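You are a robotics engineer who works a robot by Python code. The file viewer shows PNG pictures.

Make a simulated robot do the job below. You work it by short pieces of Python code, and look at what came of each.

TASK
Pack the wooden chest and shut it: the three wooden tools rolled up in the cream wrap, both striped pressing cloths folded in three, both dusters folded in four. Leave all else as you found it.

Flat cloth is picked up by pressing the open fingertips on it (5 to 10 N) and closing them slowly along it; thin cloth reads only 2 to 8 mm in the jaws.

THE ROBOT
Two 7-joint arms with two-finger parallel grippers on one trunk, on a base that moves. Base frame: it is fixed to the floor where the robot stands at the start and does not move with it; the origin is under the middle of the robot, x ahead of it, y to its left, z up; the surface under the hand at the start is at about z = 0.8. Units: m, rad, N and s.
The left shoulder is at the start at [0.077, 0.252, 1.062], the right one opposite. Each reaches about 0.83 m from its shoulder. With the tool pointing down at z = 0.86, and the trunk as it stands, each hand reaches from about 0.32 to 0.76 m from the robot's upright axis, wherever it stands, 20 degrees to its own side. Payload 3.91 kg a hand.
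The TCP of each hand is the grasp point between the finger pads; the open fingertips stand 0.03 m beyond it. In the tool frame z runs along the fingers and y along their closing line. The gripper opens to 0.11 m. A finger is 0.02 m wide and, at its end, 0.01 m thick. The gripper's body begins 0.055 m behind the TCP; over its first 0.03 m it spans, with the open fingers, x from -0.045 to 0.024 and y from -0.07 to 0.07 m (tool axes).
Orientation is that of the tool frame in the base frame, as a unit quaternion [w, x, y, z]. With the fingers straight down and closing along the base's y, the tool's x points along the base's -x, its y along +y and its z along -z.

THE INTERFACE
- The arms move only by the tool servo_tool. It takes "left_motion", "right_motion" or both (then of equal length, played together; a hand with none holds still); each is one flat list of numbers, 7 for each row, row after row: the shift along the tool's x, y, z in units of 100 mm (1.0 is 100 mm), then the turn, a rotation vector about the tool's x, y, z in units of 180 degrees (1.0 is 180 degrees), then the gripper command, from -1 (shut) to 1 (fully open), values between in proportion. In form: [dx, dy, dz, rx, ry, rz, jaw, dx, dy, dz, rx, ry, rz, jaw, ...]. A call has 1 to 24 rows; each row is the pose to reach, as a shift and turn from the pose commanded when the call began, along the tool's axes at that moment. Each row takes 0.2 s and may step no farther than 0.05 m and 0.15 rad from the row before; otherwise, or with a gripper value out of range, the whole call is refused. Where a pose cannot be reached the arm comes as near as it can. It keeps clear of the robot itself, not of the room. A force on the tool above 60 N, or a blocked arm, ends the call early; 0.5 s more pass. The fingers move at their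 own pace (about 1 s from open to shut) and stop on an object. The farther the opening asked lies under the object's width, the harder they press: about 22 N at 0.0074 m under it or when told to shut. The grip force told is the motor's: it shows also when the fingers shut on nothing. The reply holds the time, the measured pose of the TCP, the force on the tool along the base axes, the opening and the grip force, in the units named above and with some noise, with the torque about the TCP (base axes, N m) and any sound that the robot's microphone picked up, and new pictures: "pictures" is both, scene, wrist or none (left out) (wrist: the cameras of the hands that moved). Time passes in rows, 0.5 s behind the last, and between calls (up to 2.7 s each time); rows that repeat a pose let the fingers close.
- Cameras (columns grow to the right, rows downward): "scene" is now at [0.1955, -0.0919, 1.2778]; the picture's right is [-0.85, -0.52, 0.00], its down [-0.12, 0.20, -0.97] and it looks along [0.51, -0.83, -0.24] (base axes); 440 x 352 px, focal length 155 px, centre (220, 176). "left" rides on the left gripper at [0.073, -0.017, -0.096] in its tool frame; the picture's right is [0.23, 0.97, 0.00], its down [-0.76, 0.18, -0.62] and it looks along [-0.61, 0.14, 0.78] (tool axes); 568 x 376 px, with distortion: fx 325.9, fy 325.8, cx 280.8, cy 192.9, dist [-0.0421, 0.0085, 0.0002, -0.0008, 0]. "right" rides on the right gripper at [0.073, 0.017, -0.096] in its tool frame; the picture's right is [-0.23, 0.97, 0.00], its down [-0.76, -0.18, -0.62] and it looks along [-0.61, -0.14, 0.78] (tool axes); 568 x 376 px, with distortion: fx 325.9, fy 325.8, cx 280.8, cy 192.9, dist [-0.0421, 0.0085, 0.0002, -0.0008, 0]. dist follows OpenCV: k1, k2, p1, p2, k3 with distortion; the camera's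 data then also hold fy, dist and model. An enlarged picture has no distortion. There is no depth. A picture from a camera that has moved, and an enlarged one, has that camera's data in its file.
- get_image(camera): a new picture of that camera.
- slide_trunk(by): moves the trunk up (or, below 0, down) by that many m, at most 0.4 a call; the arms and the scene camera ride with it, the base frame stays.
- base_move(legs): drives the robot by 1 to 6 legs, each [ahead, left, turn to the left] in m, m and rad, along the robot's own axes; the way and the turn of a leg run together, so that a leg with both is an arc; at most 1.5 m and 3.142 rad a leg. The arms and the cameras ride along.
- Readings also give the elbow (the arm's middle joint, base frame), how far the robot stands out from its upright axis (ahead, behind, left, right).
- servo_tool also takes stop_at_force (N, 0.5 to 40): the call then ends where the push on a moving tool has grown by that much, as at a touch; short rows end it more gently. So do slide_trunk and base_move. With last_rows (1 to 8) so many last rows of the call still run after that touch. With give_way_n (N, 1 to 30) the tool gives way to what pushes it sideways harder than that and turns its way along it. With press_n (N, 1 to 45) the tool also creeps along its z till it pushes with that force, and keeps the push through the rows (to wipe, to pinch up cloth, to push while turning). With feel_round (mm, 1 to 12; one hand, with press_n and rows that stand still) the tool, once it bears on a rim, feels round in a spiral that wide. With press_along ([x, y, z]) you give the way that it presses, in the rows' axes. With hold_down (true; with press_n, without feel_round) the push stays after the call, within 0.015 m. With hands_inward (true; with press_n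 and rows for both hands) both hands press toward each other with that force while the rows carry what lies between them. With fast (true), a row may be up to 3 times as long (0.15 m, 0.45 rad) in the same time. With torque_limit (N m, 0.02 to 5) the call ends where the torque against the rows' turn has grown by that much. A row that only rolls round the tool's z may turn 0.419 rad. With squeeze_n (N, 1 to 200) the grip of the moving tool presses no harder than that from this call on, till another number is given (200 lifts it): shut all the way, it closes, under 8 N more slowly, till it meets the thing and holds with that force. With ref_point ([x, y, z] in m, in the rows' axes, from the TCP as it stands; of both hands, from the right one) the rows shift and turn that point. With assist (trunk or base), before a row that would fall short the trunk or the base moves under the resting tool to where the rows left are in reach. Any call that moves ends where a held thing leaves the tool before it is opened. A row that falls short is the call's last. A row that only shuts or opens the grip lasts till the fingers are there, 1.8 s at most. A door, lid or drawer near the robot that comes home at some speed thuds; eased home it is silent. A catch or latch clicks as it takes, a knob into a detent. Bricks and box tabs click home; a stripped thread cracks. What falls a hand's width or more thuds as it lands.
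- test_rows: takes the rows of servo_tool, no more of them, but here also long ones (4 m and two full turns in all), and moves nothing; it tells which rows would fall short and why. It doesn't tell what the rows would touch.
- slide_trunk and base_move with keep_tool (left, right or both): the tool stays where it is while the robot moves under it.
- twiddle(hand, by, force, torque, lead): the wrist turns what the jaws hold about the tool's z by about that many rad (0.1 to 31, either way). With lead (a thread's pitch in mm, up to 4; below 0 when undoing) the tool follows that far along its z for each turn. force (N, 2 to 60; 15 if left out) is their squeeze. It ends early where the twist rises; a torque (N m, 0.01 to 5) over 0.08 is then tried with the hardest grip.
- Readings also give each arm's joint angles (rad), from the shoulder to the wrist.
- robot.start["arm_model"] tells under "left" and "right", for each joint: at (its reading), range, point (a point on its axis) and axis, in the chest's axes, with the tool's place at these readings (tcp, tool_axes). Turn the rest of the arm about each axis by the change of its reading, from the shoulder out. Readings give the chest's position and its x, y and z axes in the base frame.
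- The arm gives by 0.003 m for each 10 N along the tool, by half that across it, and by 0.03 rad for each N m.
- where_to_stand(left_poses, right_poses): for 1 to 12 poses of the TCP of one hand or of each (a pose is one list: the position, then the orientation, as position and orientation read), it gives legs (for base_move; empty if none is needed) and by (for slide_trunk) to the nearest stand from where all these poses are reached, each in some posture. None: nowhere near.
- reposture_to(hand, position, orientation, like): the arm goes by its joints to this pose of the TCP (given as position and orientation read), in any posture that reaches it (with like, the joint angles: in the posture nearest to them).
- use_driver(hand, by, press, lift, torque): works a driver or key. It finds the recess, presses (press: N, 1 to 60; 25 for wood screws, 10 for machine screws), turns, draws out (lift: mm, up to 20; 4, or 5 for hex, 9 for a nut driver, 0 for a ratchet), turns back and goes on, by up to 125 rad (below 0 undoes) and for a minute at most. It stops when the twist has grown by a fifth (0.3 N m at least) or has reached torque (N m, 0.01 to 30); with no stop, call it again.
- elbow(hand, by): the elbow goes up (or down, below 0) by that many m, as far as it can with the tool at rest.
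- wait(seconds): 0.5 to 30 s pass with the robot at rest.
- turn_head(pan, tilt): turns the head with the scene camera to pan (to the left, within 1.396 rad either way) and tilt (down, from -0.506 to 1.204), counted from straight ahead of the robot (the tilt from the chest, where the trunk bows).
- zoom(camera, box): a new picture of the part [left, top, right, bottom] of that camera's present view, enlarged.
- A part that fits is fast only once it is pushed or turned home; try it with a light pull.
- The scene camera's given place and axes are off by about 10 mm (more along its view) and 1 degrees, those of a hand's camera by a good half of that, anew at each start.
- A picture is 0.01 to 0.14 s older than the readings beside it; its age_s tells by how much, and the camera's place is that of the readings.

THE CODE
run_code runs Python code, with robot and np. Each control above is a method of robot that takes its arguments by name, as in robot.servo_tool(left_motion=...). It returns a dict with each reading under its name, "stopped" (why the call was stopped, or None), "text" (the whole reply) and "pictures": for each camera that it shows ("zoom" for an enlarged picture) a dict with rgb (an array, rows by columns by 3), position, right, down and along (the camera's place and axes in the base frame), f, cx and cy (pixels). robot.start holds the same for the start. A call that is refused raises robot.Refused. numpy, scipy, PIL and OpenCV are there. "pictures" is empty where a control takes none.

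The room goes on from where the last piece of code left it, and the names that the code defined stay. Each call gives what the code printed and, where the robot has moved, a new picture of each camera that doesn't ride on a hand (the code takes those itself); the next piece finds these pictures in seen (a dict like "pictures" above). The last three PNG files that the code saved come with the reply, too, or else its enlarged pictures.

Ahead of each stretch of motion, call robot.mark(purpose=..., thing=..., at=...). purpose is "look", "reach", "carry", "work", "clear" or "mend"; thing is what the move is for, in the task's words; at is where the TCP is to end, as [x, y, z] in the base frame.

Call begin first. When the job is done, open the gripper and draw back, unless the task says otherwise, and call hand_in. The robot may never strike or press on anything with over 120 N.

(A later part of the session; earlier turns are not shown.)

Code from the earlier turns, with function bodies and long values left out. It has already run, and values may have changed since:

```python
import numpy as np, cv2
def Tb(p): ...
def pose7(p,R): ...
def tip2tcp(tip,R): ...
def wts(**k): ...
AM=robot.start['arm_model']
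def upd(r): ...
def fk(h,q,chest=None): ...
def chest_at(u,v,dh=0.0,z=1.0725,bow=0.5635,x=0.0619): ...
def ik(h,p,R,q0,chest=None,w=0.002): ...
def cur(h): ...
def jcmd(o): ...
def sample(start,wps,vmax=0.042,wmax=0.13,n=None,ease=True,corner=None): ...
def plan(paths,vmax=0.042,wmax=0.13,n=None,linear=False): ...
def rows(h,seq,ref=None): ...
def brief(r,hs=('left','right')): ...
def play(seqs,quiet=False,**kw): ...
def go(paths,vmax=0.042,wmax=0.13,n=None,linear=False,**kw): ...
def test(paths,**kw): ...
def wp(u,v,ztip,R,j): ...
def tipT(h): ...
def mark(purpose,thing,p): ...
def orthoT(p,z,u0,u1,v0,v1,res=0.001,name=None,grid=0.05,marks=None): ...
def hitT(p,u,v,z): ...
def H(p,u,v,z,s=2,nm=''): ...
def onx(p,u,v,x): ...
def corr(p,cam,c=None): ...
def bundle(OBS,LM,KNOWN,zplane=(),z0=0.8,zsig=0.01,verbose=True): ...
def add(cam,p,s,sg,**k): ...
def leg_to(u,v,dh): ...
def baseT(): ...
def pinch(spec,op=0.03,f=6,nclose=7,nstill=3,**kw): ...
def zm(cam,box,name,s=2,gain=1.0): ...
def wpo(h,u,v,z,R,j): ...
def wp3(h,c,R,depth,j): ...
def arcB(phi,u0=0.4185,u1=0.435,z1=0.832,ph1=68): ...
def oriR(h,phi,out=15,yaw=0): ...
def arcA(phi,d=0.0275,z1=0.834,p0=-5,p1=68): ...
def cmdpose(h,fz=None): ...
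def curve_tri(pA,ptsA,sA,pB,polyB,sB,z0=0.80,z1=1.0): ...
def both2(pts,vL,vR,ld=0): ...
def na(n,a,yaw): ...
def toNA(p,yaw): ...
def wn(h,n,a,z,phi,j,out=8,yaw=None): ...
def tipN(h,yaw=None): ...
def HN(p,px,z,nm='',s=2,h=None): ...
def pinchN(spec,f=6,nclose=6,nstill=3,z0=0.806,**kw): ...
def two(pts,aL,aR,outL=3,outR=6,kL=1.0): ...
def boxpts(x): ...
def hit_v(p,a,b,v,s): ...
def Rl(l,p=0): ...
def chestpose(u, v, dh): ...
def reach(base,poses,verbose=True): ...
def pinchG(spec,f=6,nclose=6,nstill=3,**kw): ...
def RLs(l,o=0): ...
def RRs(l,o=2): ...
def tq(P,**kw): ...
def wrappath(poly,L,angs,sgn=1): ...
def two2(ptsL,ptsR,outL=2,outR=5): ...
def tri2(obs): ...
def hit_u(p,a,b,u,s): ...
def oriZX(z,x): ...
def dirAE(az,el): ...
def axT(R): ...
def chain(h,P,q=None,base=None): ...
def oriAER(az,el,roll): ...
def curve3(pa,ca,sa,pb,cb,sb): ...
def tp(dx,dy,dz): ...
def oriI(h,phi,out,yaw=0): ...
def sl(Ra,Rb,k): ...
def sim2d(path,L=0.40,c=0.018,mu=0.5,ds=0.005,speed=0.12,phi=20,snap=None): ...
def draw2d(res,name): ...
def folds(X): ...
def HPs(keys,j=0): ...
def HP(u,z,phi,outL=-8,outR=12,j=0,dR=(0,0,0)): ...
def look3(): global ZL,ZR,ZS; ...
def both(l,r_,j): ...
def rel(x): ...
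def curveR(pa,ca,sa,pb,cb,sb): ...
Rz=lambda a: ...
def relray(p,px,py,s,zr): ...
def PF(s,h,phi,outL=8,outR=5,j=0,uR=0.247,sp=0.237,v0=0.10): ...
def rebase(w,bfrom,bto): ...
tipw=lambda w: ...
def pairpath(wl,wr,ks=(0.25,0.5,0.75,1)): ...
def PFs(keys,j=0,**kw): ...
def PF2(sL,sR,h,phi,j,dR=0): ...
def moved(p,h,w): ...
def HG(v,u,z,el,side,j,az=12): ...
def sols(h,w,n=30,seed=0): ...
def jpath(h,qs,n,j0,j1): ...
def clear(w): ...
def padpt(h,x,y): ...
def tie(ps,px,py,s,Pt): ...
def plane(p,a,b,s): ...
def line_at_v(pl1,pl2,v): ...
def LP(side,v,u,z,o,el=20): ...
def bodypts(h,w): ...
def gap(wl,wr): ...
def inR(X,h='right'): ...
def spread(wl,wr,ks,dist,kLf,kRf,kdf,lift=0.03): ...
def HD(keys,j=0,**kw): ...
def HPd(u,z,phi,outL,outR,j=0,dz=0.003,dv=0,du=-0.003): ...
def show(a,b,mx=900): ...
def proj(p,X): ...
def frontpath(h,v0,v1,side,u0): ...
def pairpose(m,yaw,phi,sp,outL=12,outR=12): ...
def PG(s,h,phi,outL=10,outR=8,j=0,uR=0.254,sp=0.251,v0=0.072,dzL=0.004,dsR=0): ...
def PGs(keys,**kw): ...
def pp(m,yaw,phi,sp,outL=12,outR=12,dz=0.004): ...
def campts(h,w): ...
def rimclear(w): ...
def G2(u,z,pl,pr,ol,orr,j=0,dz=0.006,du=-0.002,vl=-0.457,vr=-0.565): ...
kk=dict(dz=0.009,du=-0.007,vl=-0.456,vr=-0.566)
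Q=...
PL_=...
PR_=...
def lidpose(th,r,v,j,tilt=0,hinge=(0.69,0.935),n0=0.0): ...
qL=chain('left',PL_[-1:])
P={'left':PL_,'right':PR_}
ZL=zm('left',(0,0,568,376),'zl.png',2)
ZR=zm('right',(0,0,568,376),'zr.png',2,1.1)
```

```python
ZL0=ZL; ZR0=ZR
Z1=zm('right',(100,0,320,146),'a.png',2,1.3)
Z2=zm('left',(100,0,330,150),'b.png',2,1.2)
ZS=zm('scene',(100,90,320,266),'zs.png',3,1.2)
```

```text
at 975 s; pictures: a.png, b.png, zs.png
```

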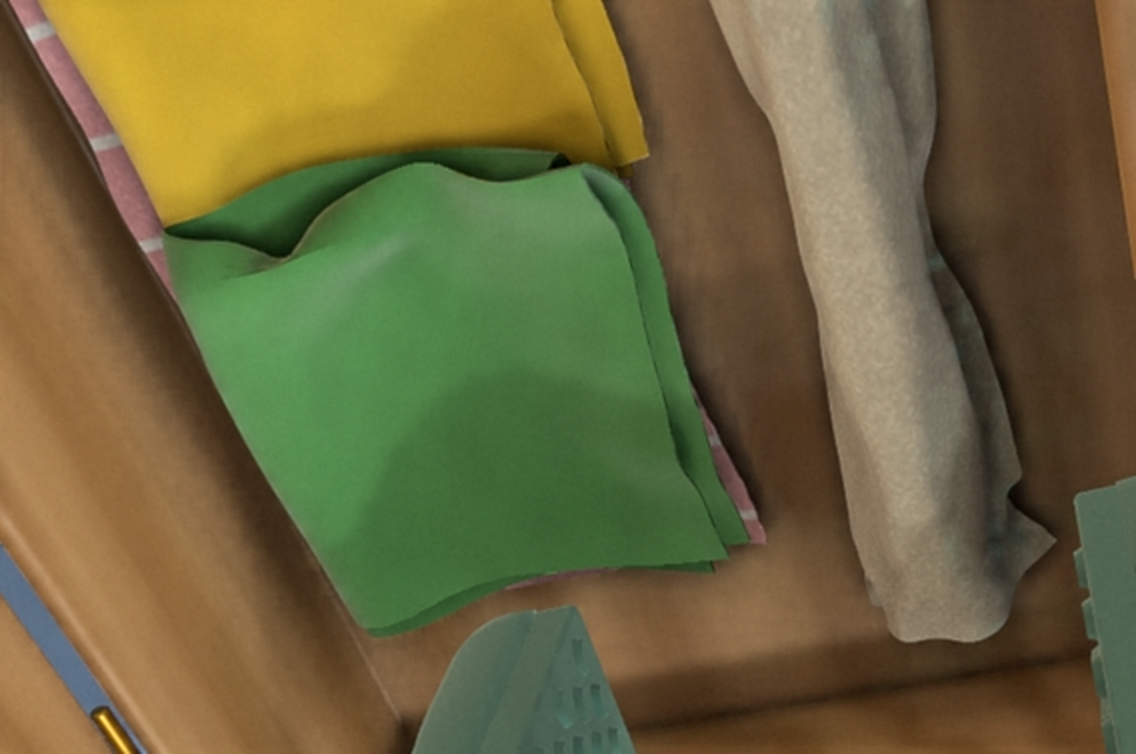

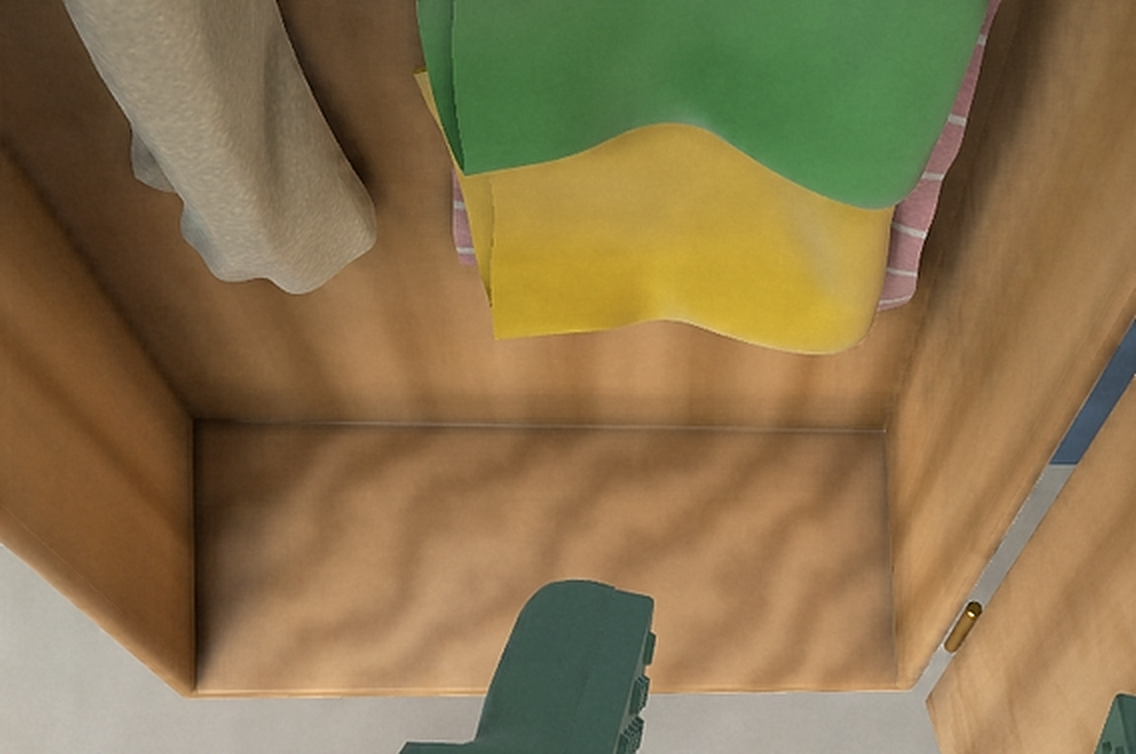

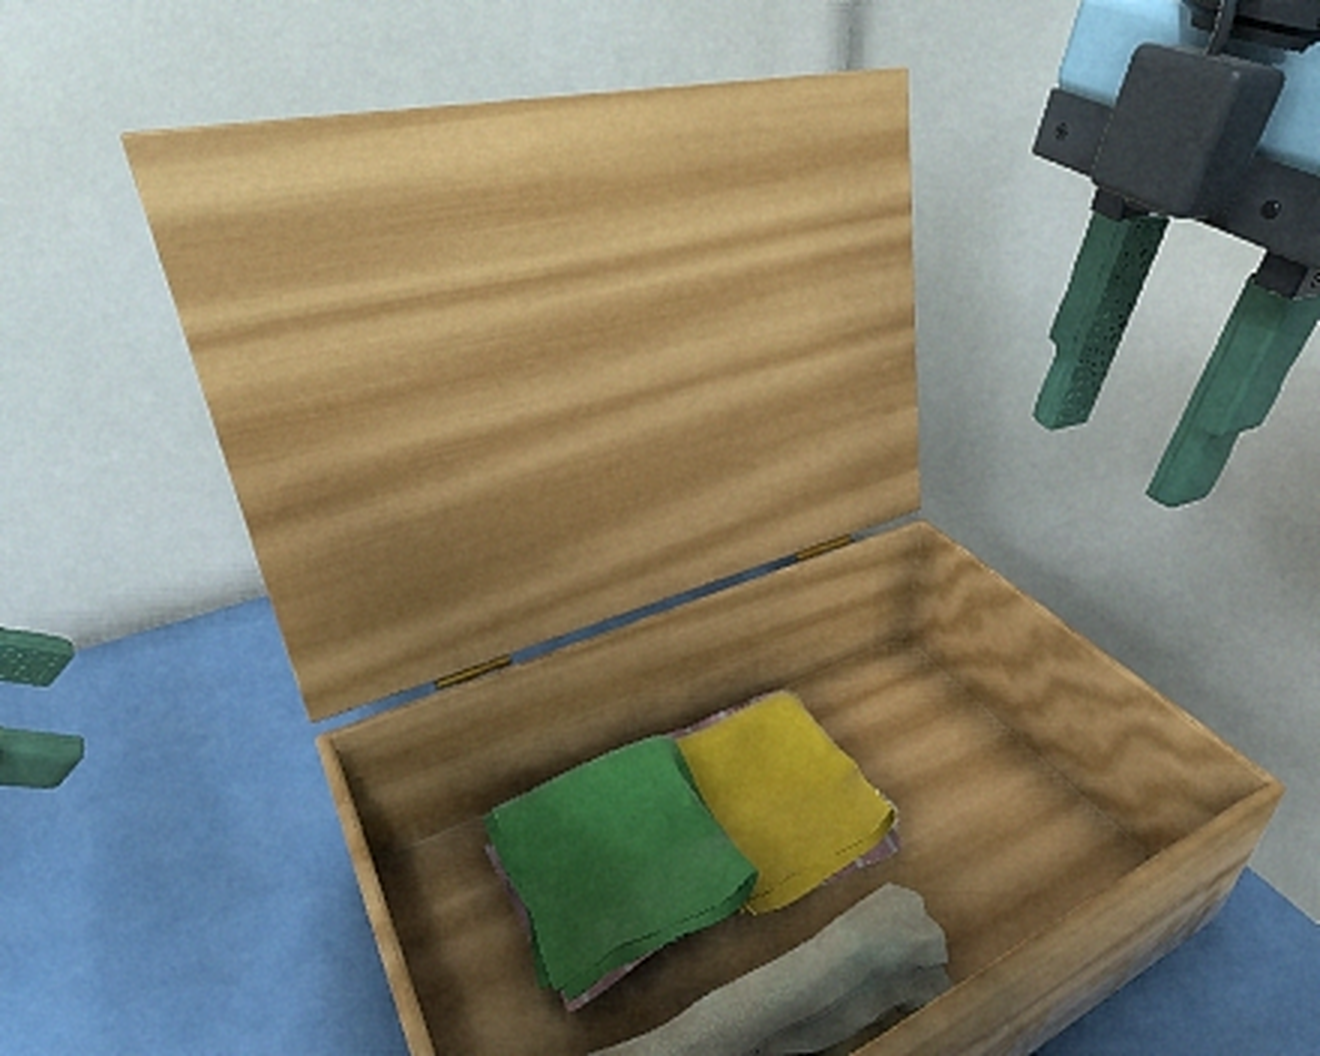

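```python
print('green right edge'); curve3(Z2,[(466,174),(560,158),(670,122),(760,160),(830,198),(880,208),(915,185)],2,ZS,[(757,872),(735,842),(710,808),(690,775),(675,745),(660,735),(630,742)],3)
print('via R'); curve3(Z2,[(466,174),(560,158),(670,122),(760,160),(830,198),(880,208)],2,Z1,[(582,168),(500,181),(420,163),(340,200),(290,255),(240,278),(195,290)],2)
print('yellow right edge'); curve3(Z2,[(495,338),(670,320),(760,342),(830,353)],2,ZS,[(893,808),(865,780),(840,752),(815,720),(795,695),(775,690)],3)
print('hinge L', tri2([(ZS,437,686,3),(ZL0,697,80,2)]), tri2([(ZS,511,660,3),(ZL0,668,128,2)]))
print('hinge R', tri2([(ZS,798,557,3),(Z2,974,608,2)]), tri2([(ZS,851,539,3),(Z2,951,648,2)]))
print('hinge L via R',tri2([(ZR0,275,330,2),(ZL0,697,80,2)]),tri2([(ZR0,240,280,2),(ZL0,668,128,2)]))
print('rim FR',tri2([(ZS,922,522,3),(Z2,912,690,2)]),'rim NR',tri2([(ZS,1284,788,3),(Z2,185,696,2)]),'lid bottom R',tri2([(ZS,920,510,3),(Z2,927,700,2)]))
for v in (-0.36,-0.365):
    print(v,[hit_v(ZL0,a,b,v,2) for a,b in [(775,0),(968,600),(793,0),(990,603)]])
    print('   S',[hit_v(ZS,a,b,v,3) for a,b in [(122,134),(312,722),(317,741)]])
```

```text
green right edge
   (array([ 0.5216, -0.5717,  0.8494]), [0.0021, 0.0021])
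   (array([ 0.546 , -0.5767,  0.8386]), [0.0001, 0.0001])
   (array([ 0.5779, -0.5822,  0.8224]), [0.0001, 0.0001])
   (array([ 0.6034, -0.5768,  0.8362]), [0.0001, 0.0001])
   (array([ 0.6232, -0.5739,  0.8488]), [0.0, 0.0])
   (array([ 0.6381, -0.5749,  0.8507]), [0.0001, 0.0001])
   (array([ 0.6494, -0.577 ,  0.8417]), [0.0, 0.0])
via R
   (array([ 0.5236, -0.5762,  0.8467]), [0.0041, 0.0041])
   (array([ 0.5458, -0.5758,  0.839 ]), [0.0002, 0.0002])
   (array([ 0.5779, -0.5802,  0.8237]), [0.0001, 0.0001])
   (array([ 0.6038, -0.5798,  0.8343]), [0.0, 0.0])
   (array([ 0.623 , -0.5721,  0.8499]), [0.0, 0.0])
   (array([ 0.6373, -0.5708,  0.8531]), [0.0001, 0.0001])
yellow right edge
   (array([ 0.5207, -0.6782,  0.8443]), [0.0031, 0.0031])
   (array([ 0.5794, -0.6871,  0.8288]), [0.0001, 0.0001])
   (array([ 0.611 , -0.6826,  0.8382]), [0.0001, 0.0001])
   (array([ 0.636 , -0.6814,  0.8423]), [0.0001, 0.0001])
hinge L (array([ 0.6889, -0.4327,  0.93  ]), [0.0014, 0.0014]) (array([ 0.6898, -0.4818,  0.9299]), [0.0012, 0.0012])
hinge R (array([ 0.6922, -0.7098,  0.9297]), [0.0026, 0.0026]) (array([ 0.6927, -0.7598,  0.9299]), [0.0021, 0.0021])
hinge L via R (array([ 0.6931, -0.4364,  0.9294]), [0.0044, 0.0044]) (array([ 0.6939, -0.4865,  0.929 ]), [0.004, 0.004])
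rim FR (array([ 0.6872, -0.8267,  0.9285]), [0.0012, 0.0012]) rim NR (array([ 0.3758, -0.8353,  0.9278]), [0.0028, 0.0028]) lid bottom R (array([ 0.6953, -0.8308,  0.9329]), [0.0022, 0.0022])
-0.36 [array([ 0.6921, -0.36  ,  0.939 ]), array([ 0.7507, -0.36  ,  1.1805]), array([ 0.7   , -0.36  ,  0.9384]), array([ 0.76  , -0.36  ,  1.1824])]
   S [array([ 0.7082, -0.36  ,  1.2656]), array([ 0.6502, -0.36  ,  0.9731]), array([ 0.6317, -0.36  ,  0.9761])]
-0.365 [array([ 0.6951, -0.365 ,  0.935 ]), array([ 0.755, -0.365,  1.182]), array([ 0.7032, -0.365 ,  0.9344]), array([ 0.7646, -0.365 ,  1.184 ])]
   S [array([ 0.5306, -0.365 ,  1.2995]), array([ 0.4944, -0.365 ,  1.1168]), array([ 0.4828, -0.365 ,  1.1187])]
at 975 s; pictures: none, as the robot has not moved
```

```python
HN=(0.690,0.930)
def LD(th,d,o,tau,r=0.23,ve=-0.3625,n0=0.0):
    """lid's lower edge rests on the lower pad, d from its tip (n0 = clearance)"""
    t=np.radians(th); e=np.array([-np.cos(t),0,np.sin(t)]); n=np.array([np.sin(t),0,np.cos(t)]); ta=np.radians(tau); iv=np.array([0,-1,0])
    z=np.cos(ta)*iv-np.sin(ta)*n; y=np.sin(ta)*iv+np.cos(ta)*n
    E=np.array([HN[0],ve,HN[1]])+r*e-n0*n
    return wp(*(E+d*z+o/2*y),oriZX(z,-e),o)
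wpre=LD(103.6,-0.025,0.036,0,n0=0.013)
print(tipw(wpre),axT(wpre[1]))
Rc=cur('left')[1]
P={'left':[wp(0.665,-0.295,1.125,sl(Rc,wpre[1],0.55),0.038),wp(0.735,-0.32,1.15,sl(Rc,wpre[1],0.92),0.036),wpre]}
t=test(P,vmax=0.03)
if 'every row' in t['text']:
    mark('reach','wooden chest lid',wpre[0])
    r=go(P,vmax=0.025,wmax=0.11)
    ZL=zm('left',(0,0,568,376),'zl.png',2)
    ZS=zm('scene',(90,110,190,190),'zs.png',3,1.2)
```

```text
[ 0.74894249 -0.3375      1.15237532] [[-0.24  0.   -0.97]
 [ 0.97  0.   -0.24]
 [ 0.   -1.   -0.  ]]
N 8 every row is in reach
t=977.2 
 left T[ 0.7484 -0.3075  1.1516] z^[ 0. -1.  0.] open 0.0359 grip 0.1 F[-0.4  1.6 -1. ] q[ 1.7   0.27 -0.75  0.61  2.33 -1.28 -1.15] elbowT[ 0.45 -0.05  1.12]
  > left joints allow a turn about the tool's z of: [1.92, -4.189]
 rows 9 err 0.0009
at 977 s; pictures: scene, zl.png, zs.png
```

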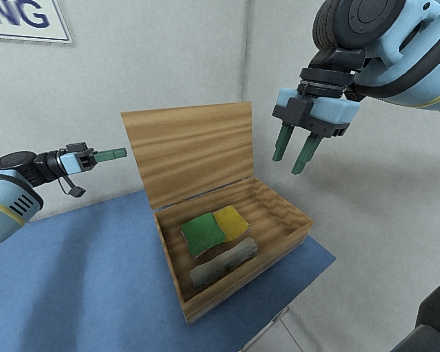

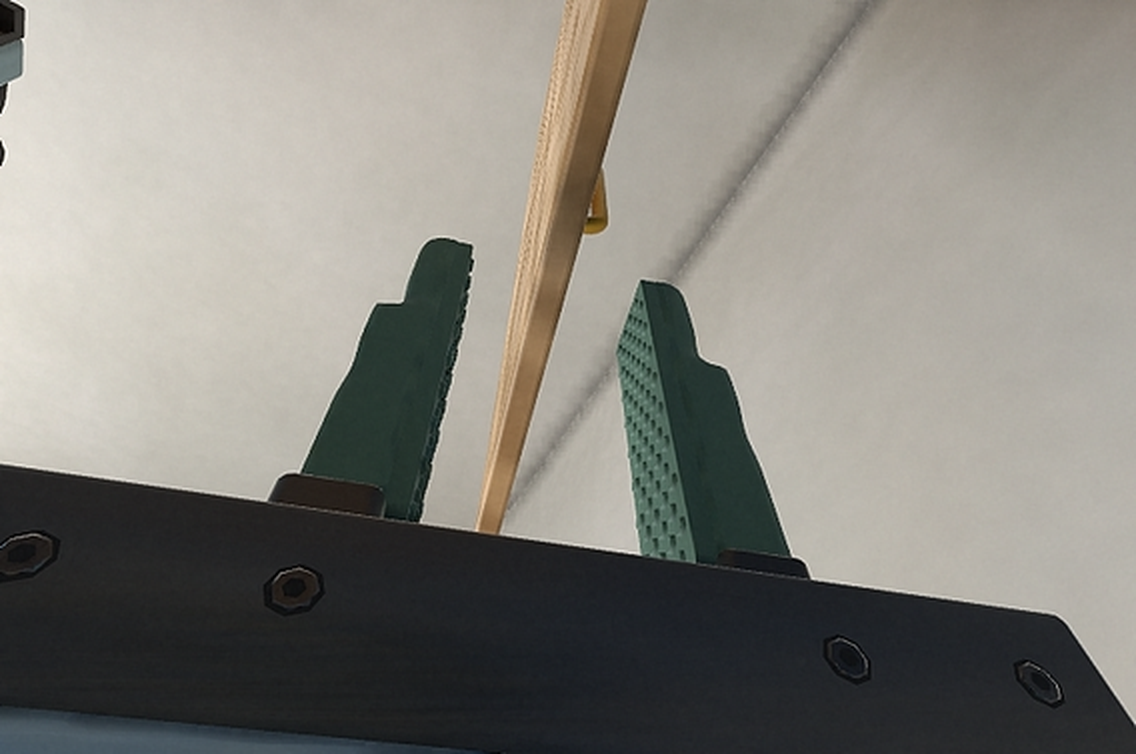

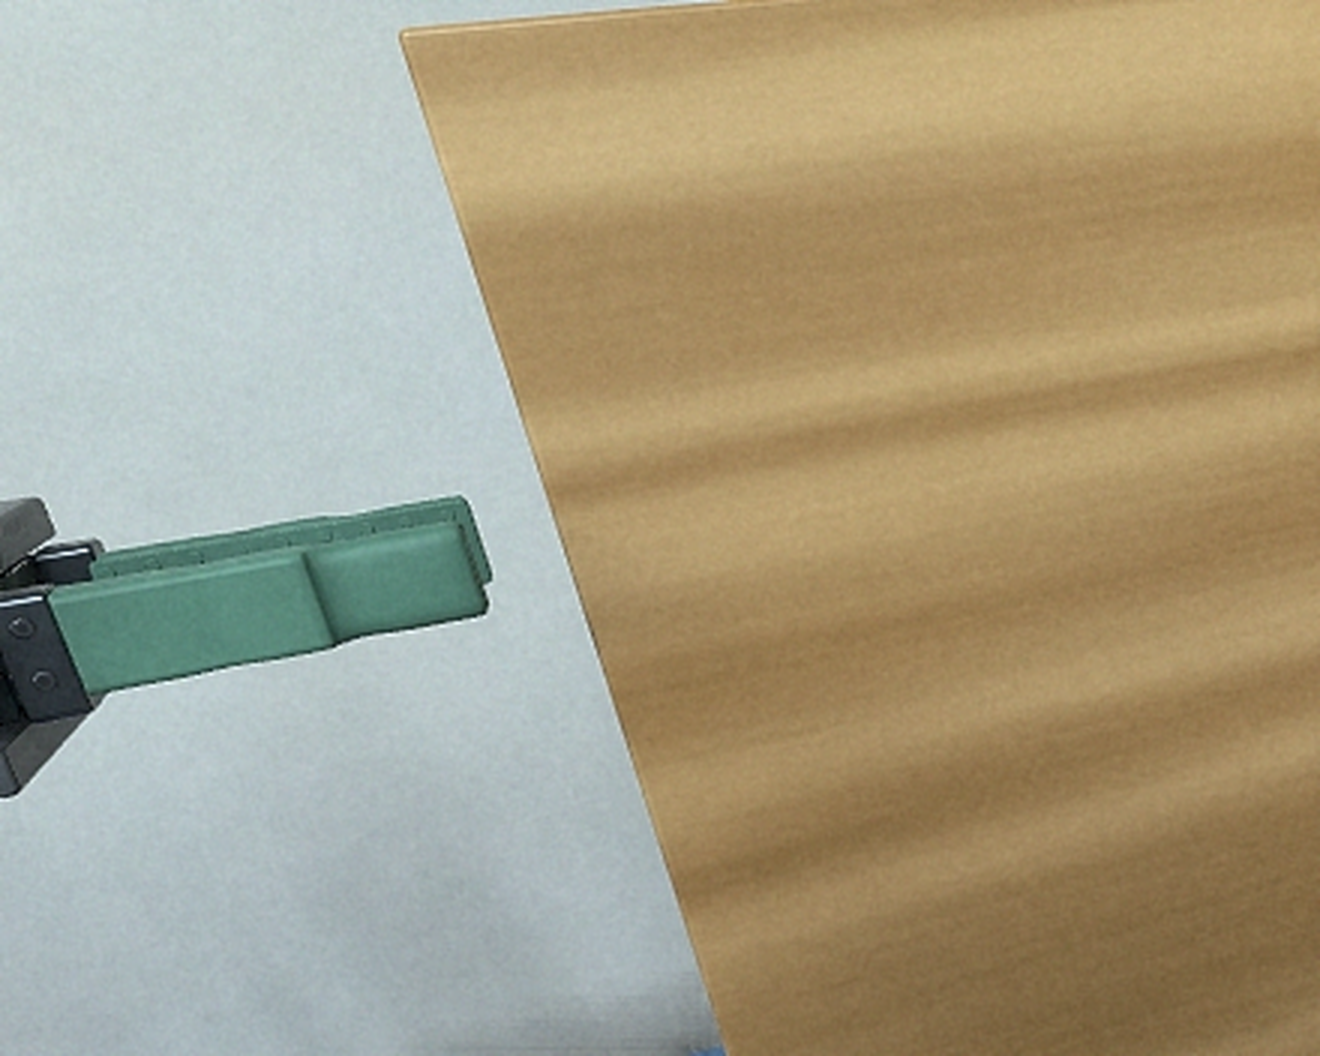

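```python
St=tie(ZS,492,581,3,padpt('left',0.009,0.018))
def line_at_z(pl1,pl2,z): return np.linalg.solve(np.array([pl1[0],pl2[0],[0,0,1]]),[pl1[1],pl2[1],z]).round(4)
ps=plane(St,(399,36),(727,1056),3)
for z in (1.10,1.15,1.2):
    a=line_at_z(ps,plane(ZL,(607,0),(477,530),2),z); b=line_at_z(ps,plane(ZL,(646,0),(500,532),2),z); print(a,b,inR(a,'left'),inR(b,'left'))
```

```text
delta [0.0023 0.0025 0.0058]
[ 0.7349 -0.3548  1.1   ] [ 0.7425 -0.3546  1.1   ] [ 0.0534 -0.0008  0.0172] [0.0516 0.0066 0.017 ]
[ 0.7467 -0.3549  1.15  ] [ 0.7545 -0.3547  1.15  ] [ 0.002  -0.0013  0.0174] [0.0002 0.0063 0.0172]
[ 0.7584 -0.3549  1.2   ] [ 0.7665 -0.3547  1.2   ] [-0.0493 -0.0019  0.0174] [-0.0512  0.006   0.0173]
at 977 s; pictures: none, as the robot has not moved
```

```python
A1=[LD(104.6,-0.002,0.03,0,ve=-0.356,n0=0.011),LD(104.6,0.013,0.024,0,ve=-0.356,n0=0.008),LD(104.6,0.02,0.019,0,ve=-0.356,n0=0.0055),LD(104.3,0.02,0.014,0,ve=-0.356,n0=0.003)]
ths=[102.5,99.5,95.5,91,86.5,82,77,72,67,62,57,52,47,42,37,32,27.5,23,19,15.5,12.5,10,8.3,7.5]
ops=[0.014]*8+[0.018,0.023,0.028,0.033]+[0.033]*12
taus=np.interp(ths,[7.5,10,19,32,47,60],[45,42,31,15,2,0])
A2=[LD(t,np.interp(t,[7.5,30],[0.017,0.02]),o,ta,ve=np.interp(t,[0,100],[-0.362,-0.356]),n0=np.interp(t,[60,85],[0,0.003])) for t,o,ta in zip(ths,ops,taus)]
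print(max(np.degrees((a[1].inv()*b[1]).magnitude()) for a,b in zip(A2,A2[1:])))
t=test({'left':A1[-1:]+A2[2::3]}); chain('left',A2[2::3])
if 'every row' in t['text']:
    r=play({'left':A1},quiet=True); brief(r,('left',))
    mark('work','wooden chest lid',A2[-1][0])
    r=play({'left':A2}); print(r['text'][-600:])
    ZL=zm('left',(0,0,568,376),'zl.png',2)
    ZS=zm('scene',(120,190,280,330),'zs.png',3,1.2)
```

```text
7.135039182039257
N 17 every row is in reach
left [ 1.61  0.31 -0.76  0.92  2.27 -1.11 -1.15] 0.0 elb [ 0.44 -0.04  1.09] wr [ 0.72 -0.16  1.16]
left [ 1.48  0.43 -0.74  1.29  2.2  -0.96 -1.21] 0.0 elb [0.42 0.   1.05] wr [ 0.66 -0.16  1.16]
left [ 1.35  0.51 -0.72  1.58  2.11 -0.85 -1.35] 0.0 elb [0.4  0.03 1.03] wr [ 0.61 -0.16  1.14]
left [ 1.23  0.55 -0.7   1.76  2.03 -0.8  -1.54] 0.0 elb [0.37 0.05 1.  ] wr [ 0.56 -0.16  1.12]
left [ 1.2   0.59 -0.75  1.86  1.95 -0.88 -1.75] 0.0 elb [0.36 0.06 1.  ] wr [ 0.54 -0.17  1.11]
left [ 1.27  0.61 -0.87  1.92  1.78 -1.   -1.82] 0.0 elb [0.37 0.06 1.01] wr [ 0.52 -0.19  1.11]
left [ 1.34  0.6  -1.    1.97  1.57 -1.1  -1.79] 0.0 elb [0.38 0.06 1.02] wr [ 0.5  -0.21  1.12]
left [ 1.37  0.59 -1.06  2.    1.45 -1.14 -1.76] 0.0 elb [0.39 0.05 1.03] wr [ 0.48 -0.23  1.11]
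t=978.4 
 left T[ 0.7507 -0.3462  1.1516] z^[-0. -1.  0.] open 0.0139 grip 0.0 F[ 0.   1.6 -1.3] q[ 1.74  0.17 -0.75  0.51  2.3  -1.26 -1.16] elbowT[ 0.45 -0.08  1.13]
  > left joints allow a turn about the tool's z of: [1.745, -4.189]
t=983.5 
 left T[ 0.4667 -0.363   0.977 ] z^[-0.09 -0.7  -0.71] open 0.0344 grip 2.9 F[-2.7  5.3 -1.7] q[ 1.39  0.6  -1.1   2.    1.45 -1.11 -1.76] elbowT[0.39 0.06 1.03]
  > left joints allow a turn about the tool's z of: [1.222, -5.061]
 rows 24 err 0.0043
.765, -0.004]
right_ft_force: [-0.2, -0.1, -0.1]
right_ft_torque: [0.01, -0.03, 0.01]
right_opening: 0.0397
right_finger_force: 0.1
right_joint angles: [2.529, 0.995, -1.501, 1.948, 2.072, -1.82, -0.644]
right_elbow: [0.0381, -0.8809, 1.292]
left joints allow a turn about the tool's z of: [1.222, -5.061]
trunk travel left (down, up): [-0.438, 0.076]
robot x, y, heading: [-0.0196, -0.3227, -0.306]
stands out: [0.53, 0.28, 0.49, 0.58]
chest position: [0.0121, -0.3325, 1.1867]
chest axes: [[0.8815, -0.281, -0.3796], [0.3037, 0.9528, -0.0002], [0.3617, -0.1151, 0.9252]]
head pan, tilt: [-0.4, 0.6]
at 984 s; pictures: scene, zl.png, zs.png
```

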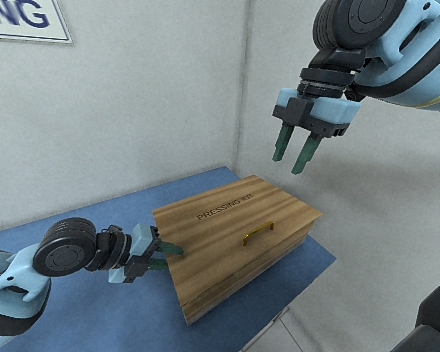

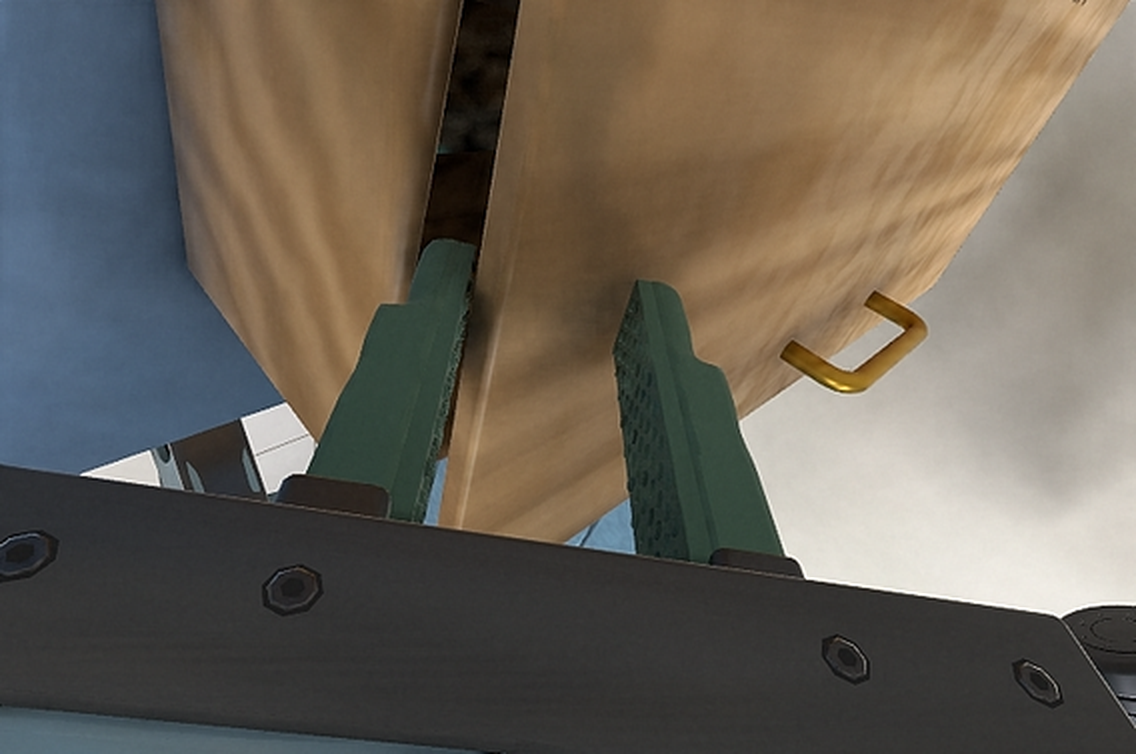

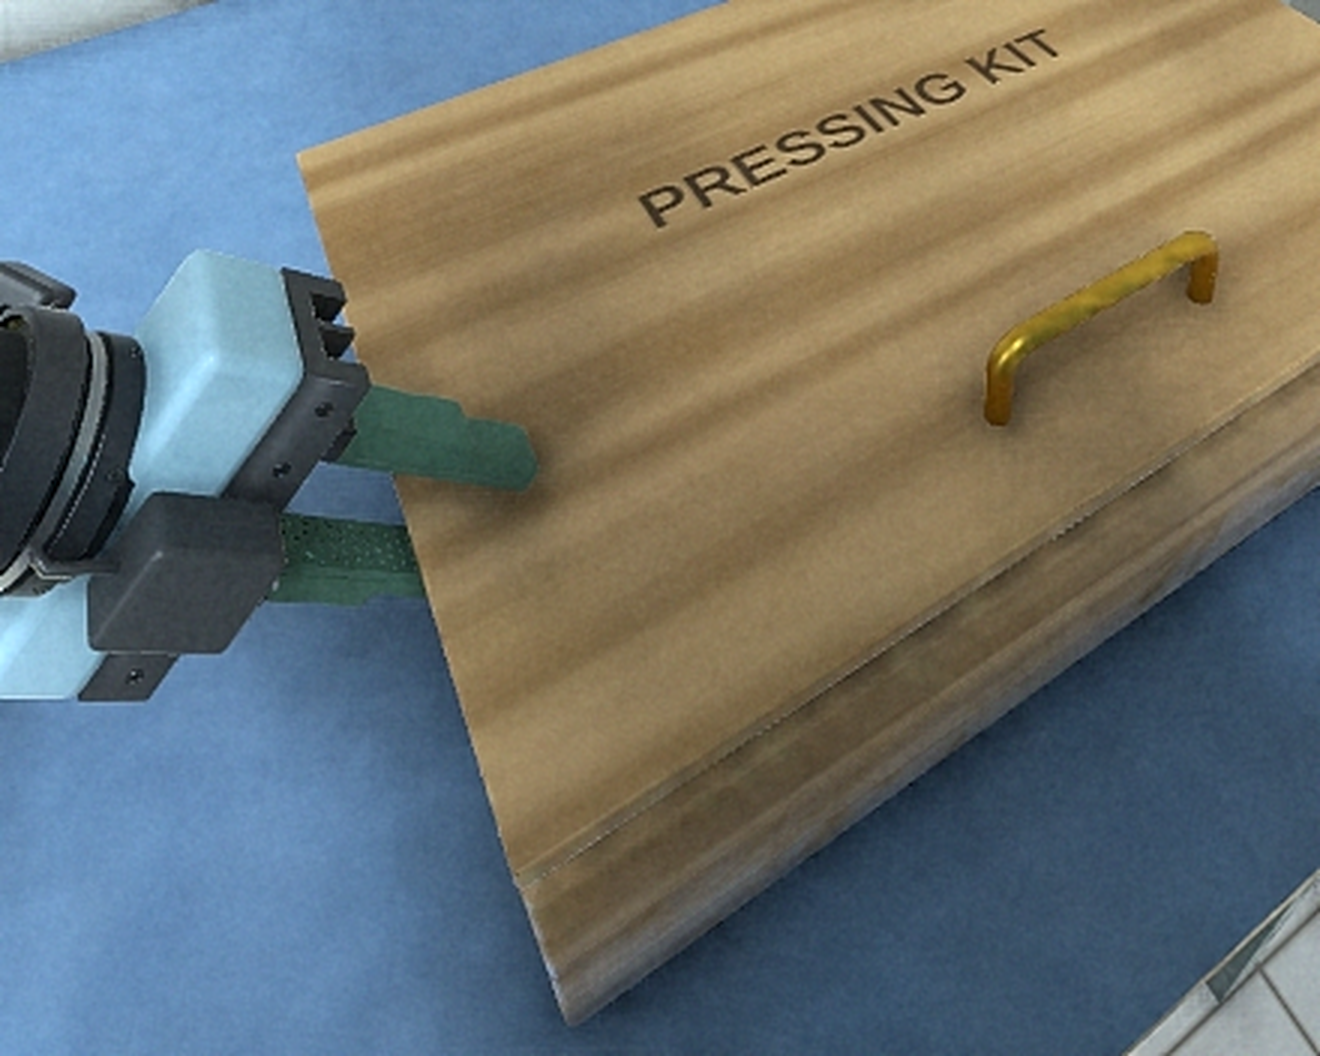

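```python
ZL2=zm('left',(170,60,290,180),'zl.png',2,1.3)
ZS2=zm('scene',(150,236,200,286),'zs.png',2,1.3)
print(tipT('left'),[padpt('left',x,y) for x in (0.01,-0.01) for y in (0.0172,-0.0172)])
print([l for l in r['text'].split('\n') if 'sound' in l.lower() or 'thud' in l.lower() or 'hear' in l.lower()])
```

```text
[ 0.46411765 -0.38408829  0.95582462] [array([ 0.4755, -0.3963,  0.9666]), array([ 0.4726, -0.3719,  0.9426]), array([ 0.4556, -0.3963,  0.969 ]), array([ 0.4528, -0.3718,  0.945 ])]
[]
at 984 s; pictures: zl.png, zs.png
```

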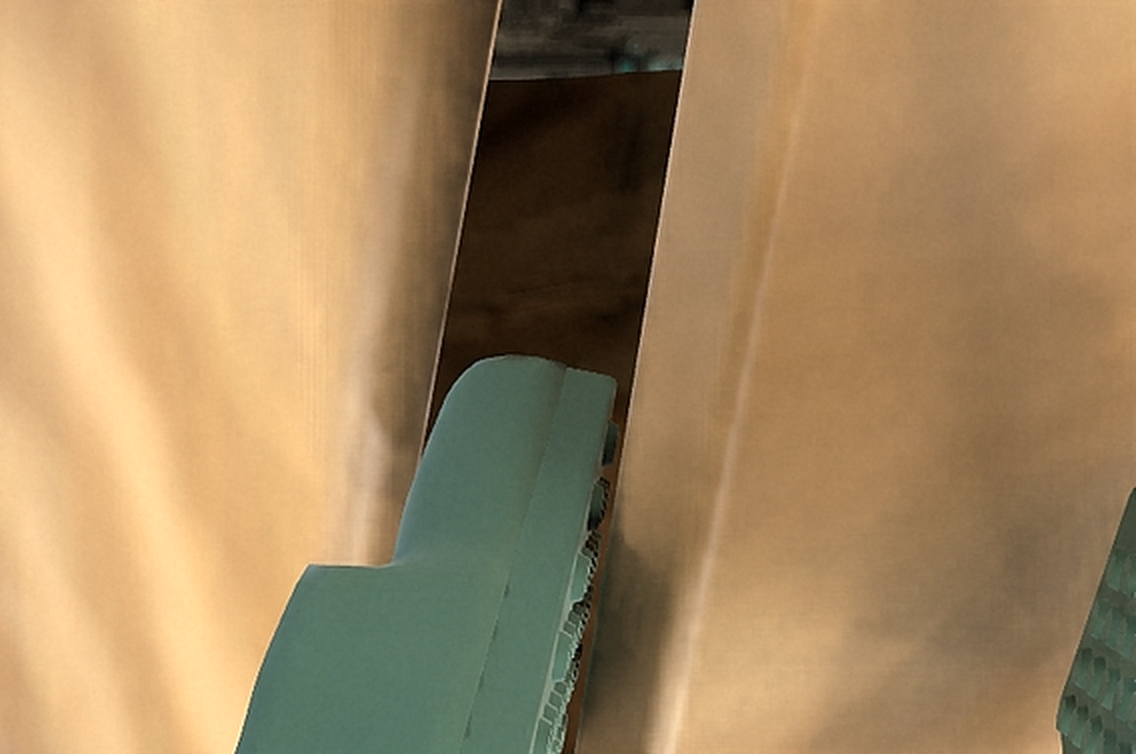

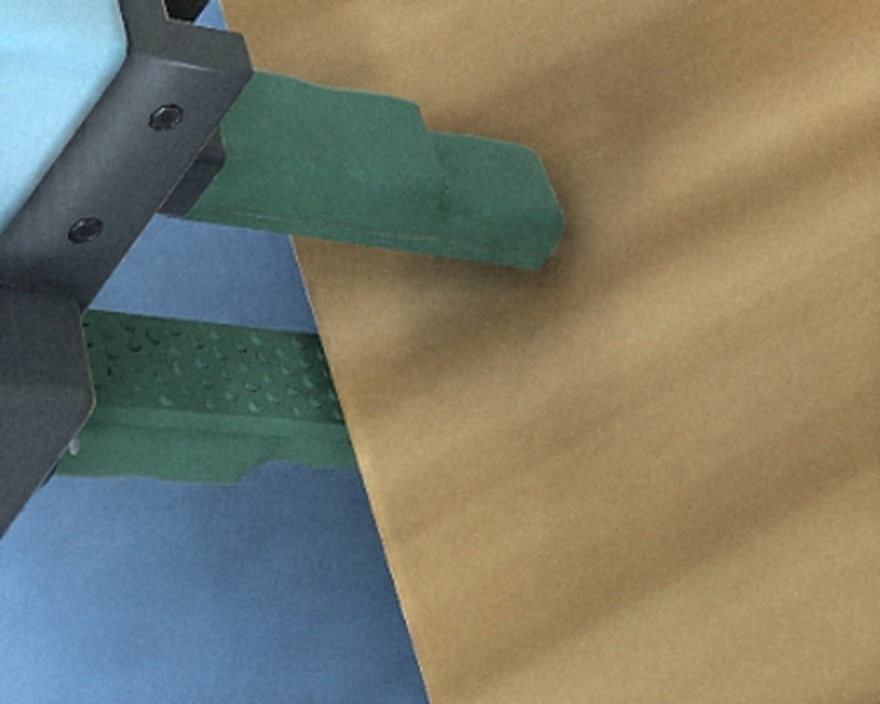

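```python
St=tie(ZS2,540,269,2,padpt('left',-0.0095,0.0175))
ps=plane(St,(220,0),(429,703),2)
def line_at_u(p1,p2,u): return np.linalg.solve(np.array([p1[0],p2[0],[1,0,0]]),[p1[1],p2[1],u]).round(4)
pl_low=plane(ZL2,(693,0),(580,750),2); pl_top=plane(ZL2,(795,100),(668,750),2); pl_rim=plane(ZL2,(502,0),(424,450),2); pl_out=plane(ZL2,(410,100),(352,550),2)
for u in (0.463,):
    Et=line_at_u(ps,pl_top,u); print('lid top edge',Et)
    pv=(np.array([0,1.,0]),Et[1])
    E=line_at_u(pv,pl_low,u); print('lid low edge',E,inR(E,'left'))
    print('rim outer',line_at_u(pv,pl_out,u))
    for w in (0.006,0.008): print('rim inner',line_at_u((np.array([0,1.,0]),Et[1]-w),pl_rim,u))
```

```text
delta [-0.0037  0.0023 -0.0023]
lid top edge [ 0.463  -0.3595  0.9656]
lid low edge [ 0.463  -0.3595  0.9577] [-0.0014 -0.0163 -0.0185]
rim outer [ 0.463  -0.3595  0.9321]
rim inner [ 0.463  -0.3655  0.9308]
rim inner [ 0.463  -0.3675  0.9284]
at 984 s; pictures: none, as the robot has not moved
```

```python
A3=[LD(t,d,0.033,45,ve=-0.361) for t,d in [(6.4,0.0155),(5.1,0.012),(3.9,0.009),(2.9,0.006),(2.1,0.0038),(1.5,0.002),(1.0,0.0005),(0.7,-0.001),(0.5,-0.003),(0.5,-0.006),(0.5,-0.012)]]
mark('work','wooden chest lid',A3[-1][0])
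r=play({'left':A3})
print([l for l in r['text'].split('\n') if any(k in l.lower() for k in('sound','thud','hear','click'))], r['stopped'])
ZL=zm('left',(0,0,568,376),'zl.png',2)
```

```text
t=986.2 
 left T[ 0.4599 -0.3443  0.9749] z^[-0.01 -0.71 -0.7 ] open 0.0331 grip 0.1 F[-2.   1.8  3.3] q[ 1.36  0.68 -1.1   2.1   1.35 -1.07 -1.76] elbowT[0.38 0.08 1.03]
  > left joints allow a turn about the tool's z of: [1.222, -5.236]
  > heard: thud
 rows 11 err 0.0021
['heard: thud'] None
at 986 s; pictures: scene, zl.png
```

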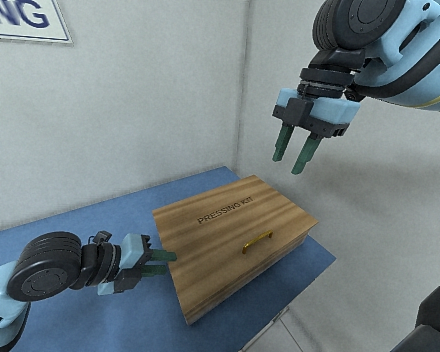

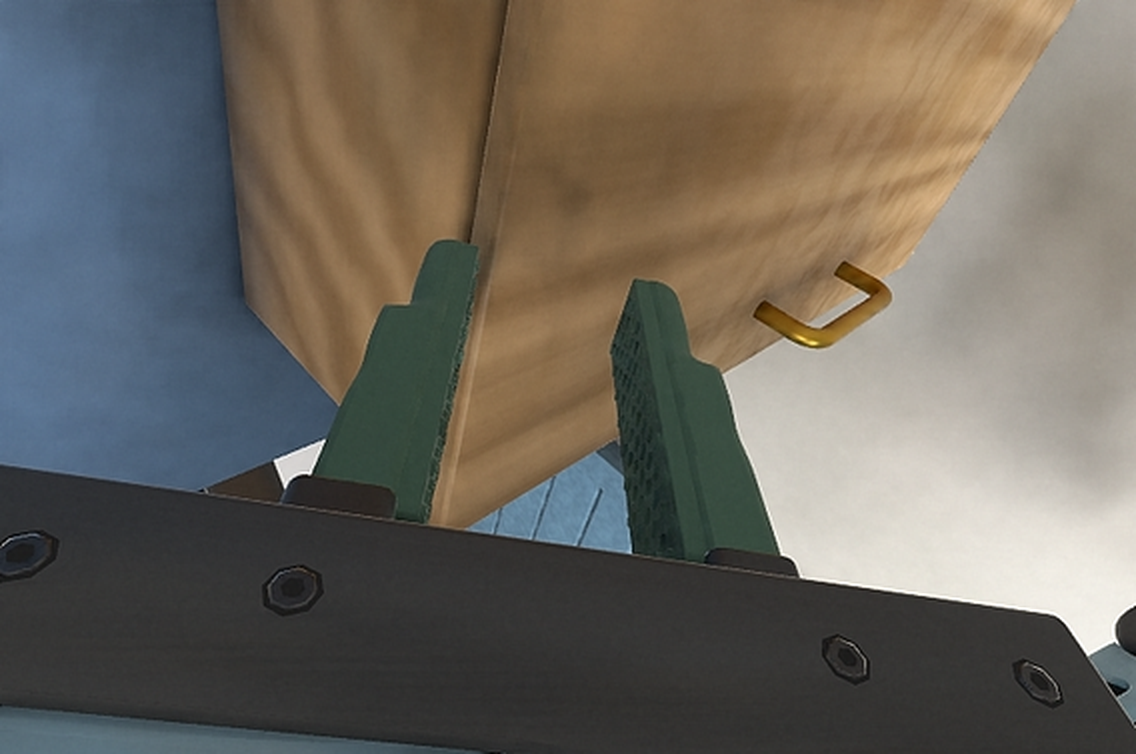

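```python
Rc=cur('left')[1]; tl=tipT('left'); Rr_c=cur('right')[1]; tr=tipT('right')
P={'left':[wp(*(tl+[0.005,0.04,0.04]),Rc,0.05),wp(*(tl+[0.03,0.11,0.10]),sl(Rc,oriR('left',25,20,-55),0.7),0.11)],
   'right':[wp(*tr,Rr_c,0.06),wp(*tr,Rr_c,0.11)]}
t=test(P,vmax=0.03)
if 'every row' in t['text']:
    mark('clear','wooden chest lid',P['left'][-1][0])
    r=go(P,vmax=0.025)
    ZS=zm('scene',(135,160,345,335),'zs.png',3,1.2)
    ZL=zm('left',(0,0,568,376),'zl.png',2)
    ZR=zm('right',(0,0,568,376),'zr.png',2,1.1)
```

```text
N 6 every row is in reach
t=988.2 
 left T[ 0.4907 -0.2379  1.0789] z^[-0.03 -0.58 -0.81] open 0.1098 grip 0.1 F[-1.8  2.4  3.2] q[ 1.61  0.87 -0.96  2.06  1.74 -1.39 -1.5 ] elbowT[0.37 0.13 1.12]
 right T[ 0.3987 -0.6333  1.2289] z^[ 0.09  0.09 -0.99] open 0.1096 grip 0.1 F[-0.2 -0.1 -0.1] q[ 2.53  1.   -1.5   1.95  2.07 -1.82 -0.64] elbowT[ 0.19 -0.86  1.29]
  > left joints allow a turn about the tool's z of: [1.396, -4.538]
  > right joints allow a turn about the tool's z of: [3.665, -2.443]
 rows 7 err 0.0008
at 988 s; pictures: scene, zs.png, zl.png, zr.png
```

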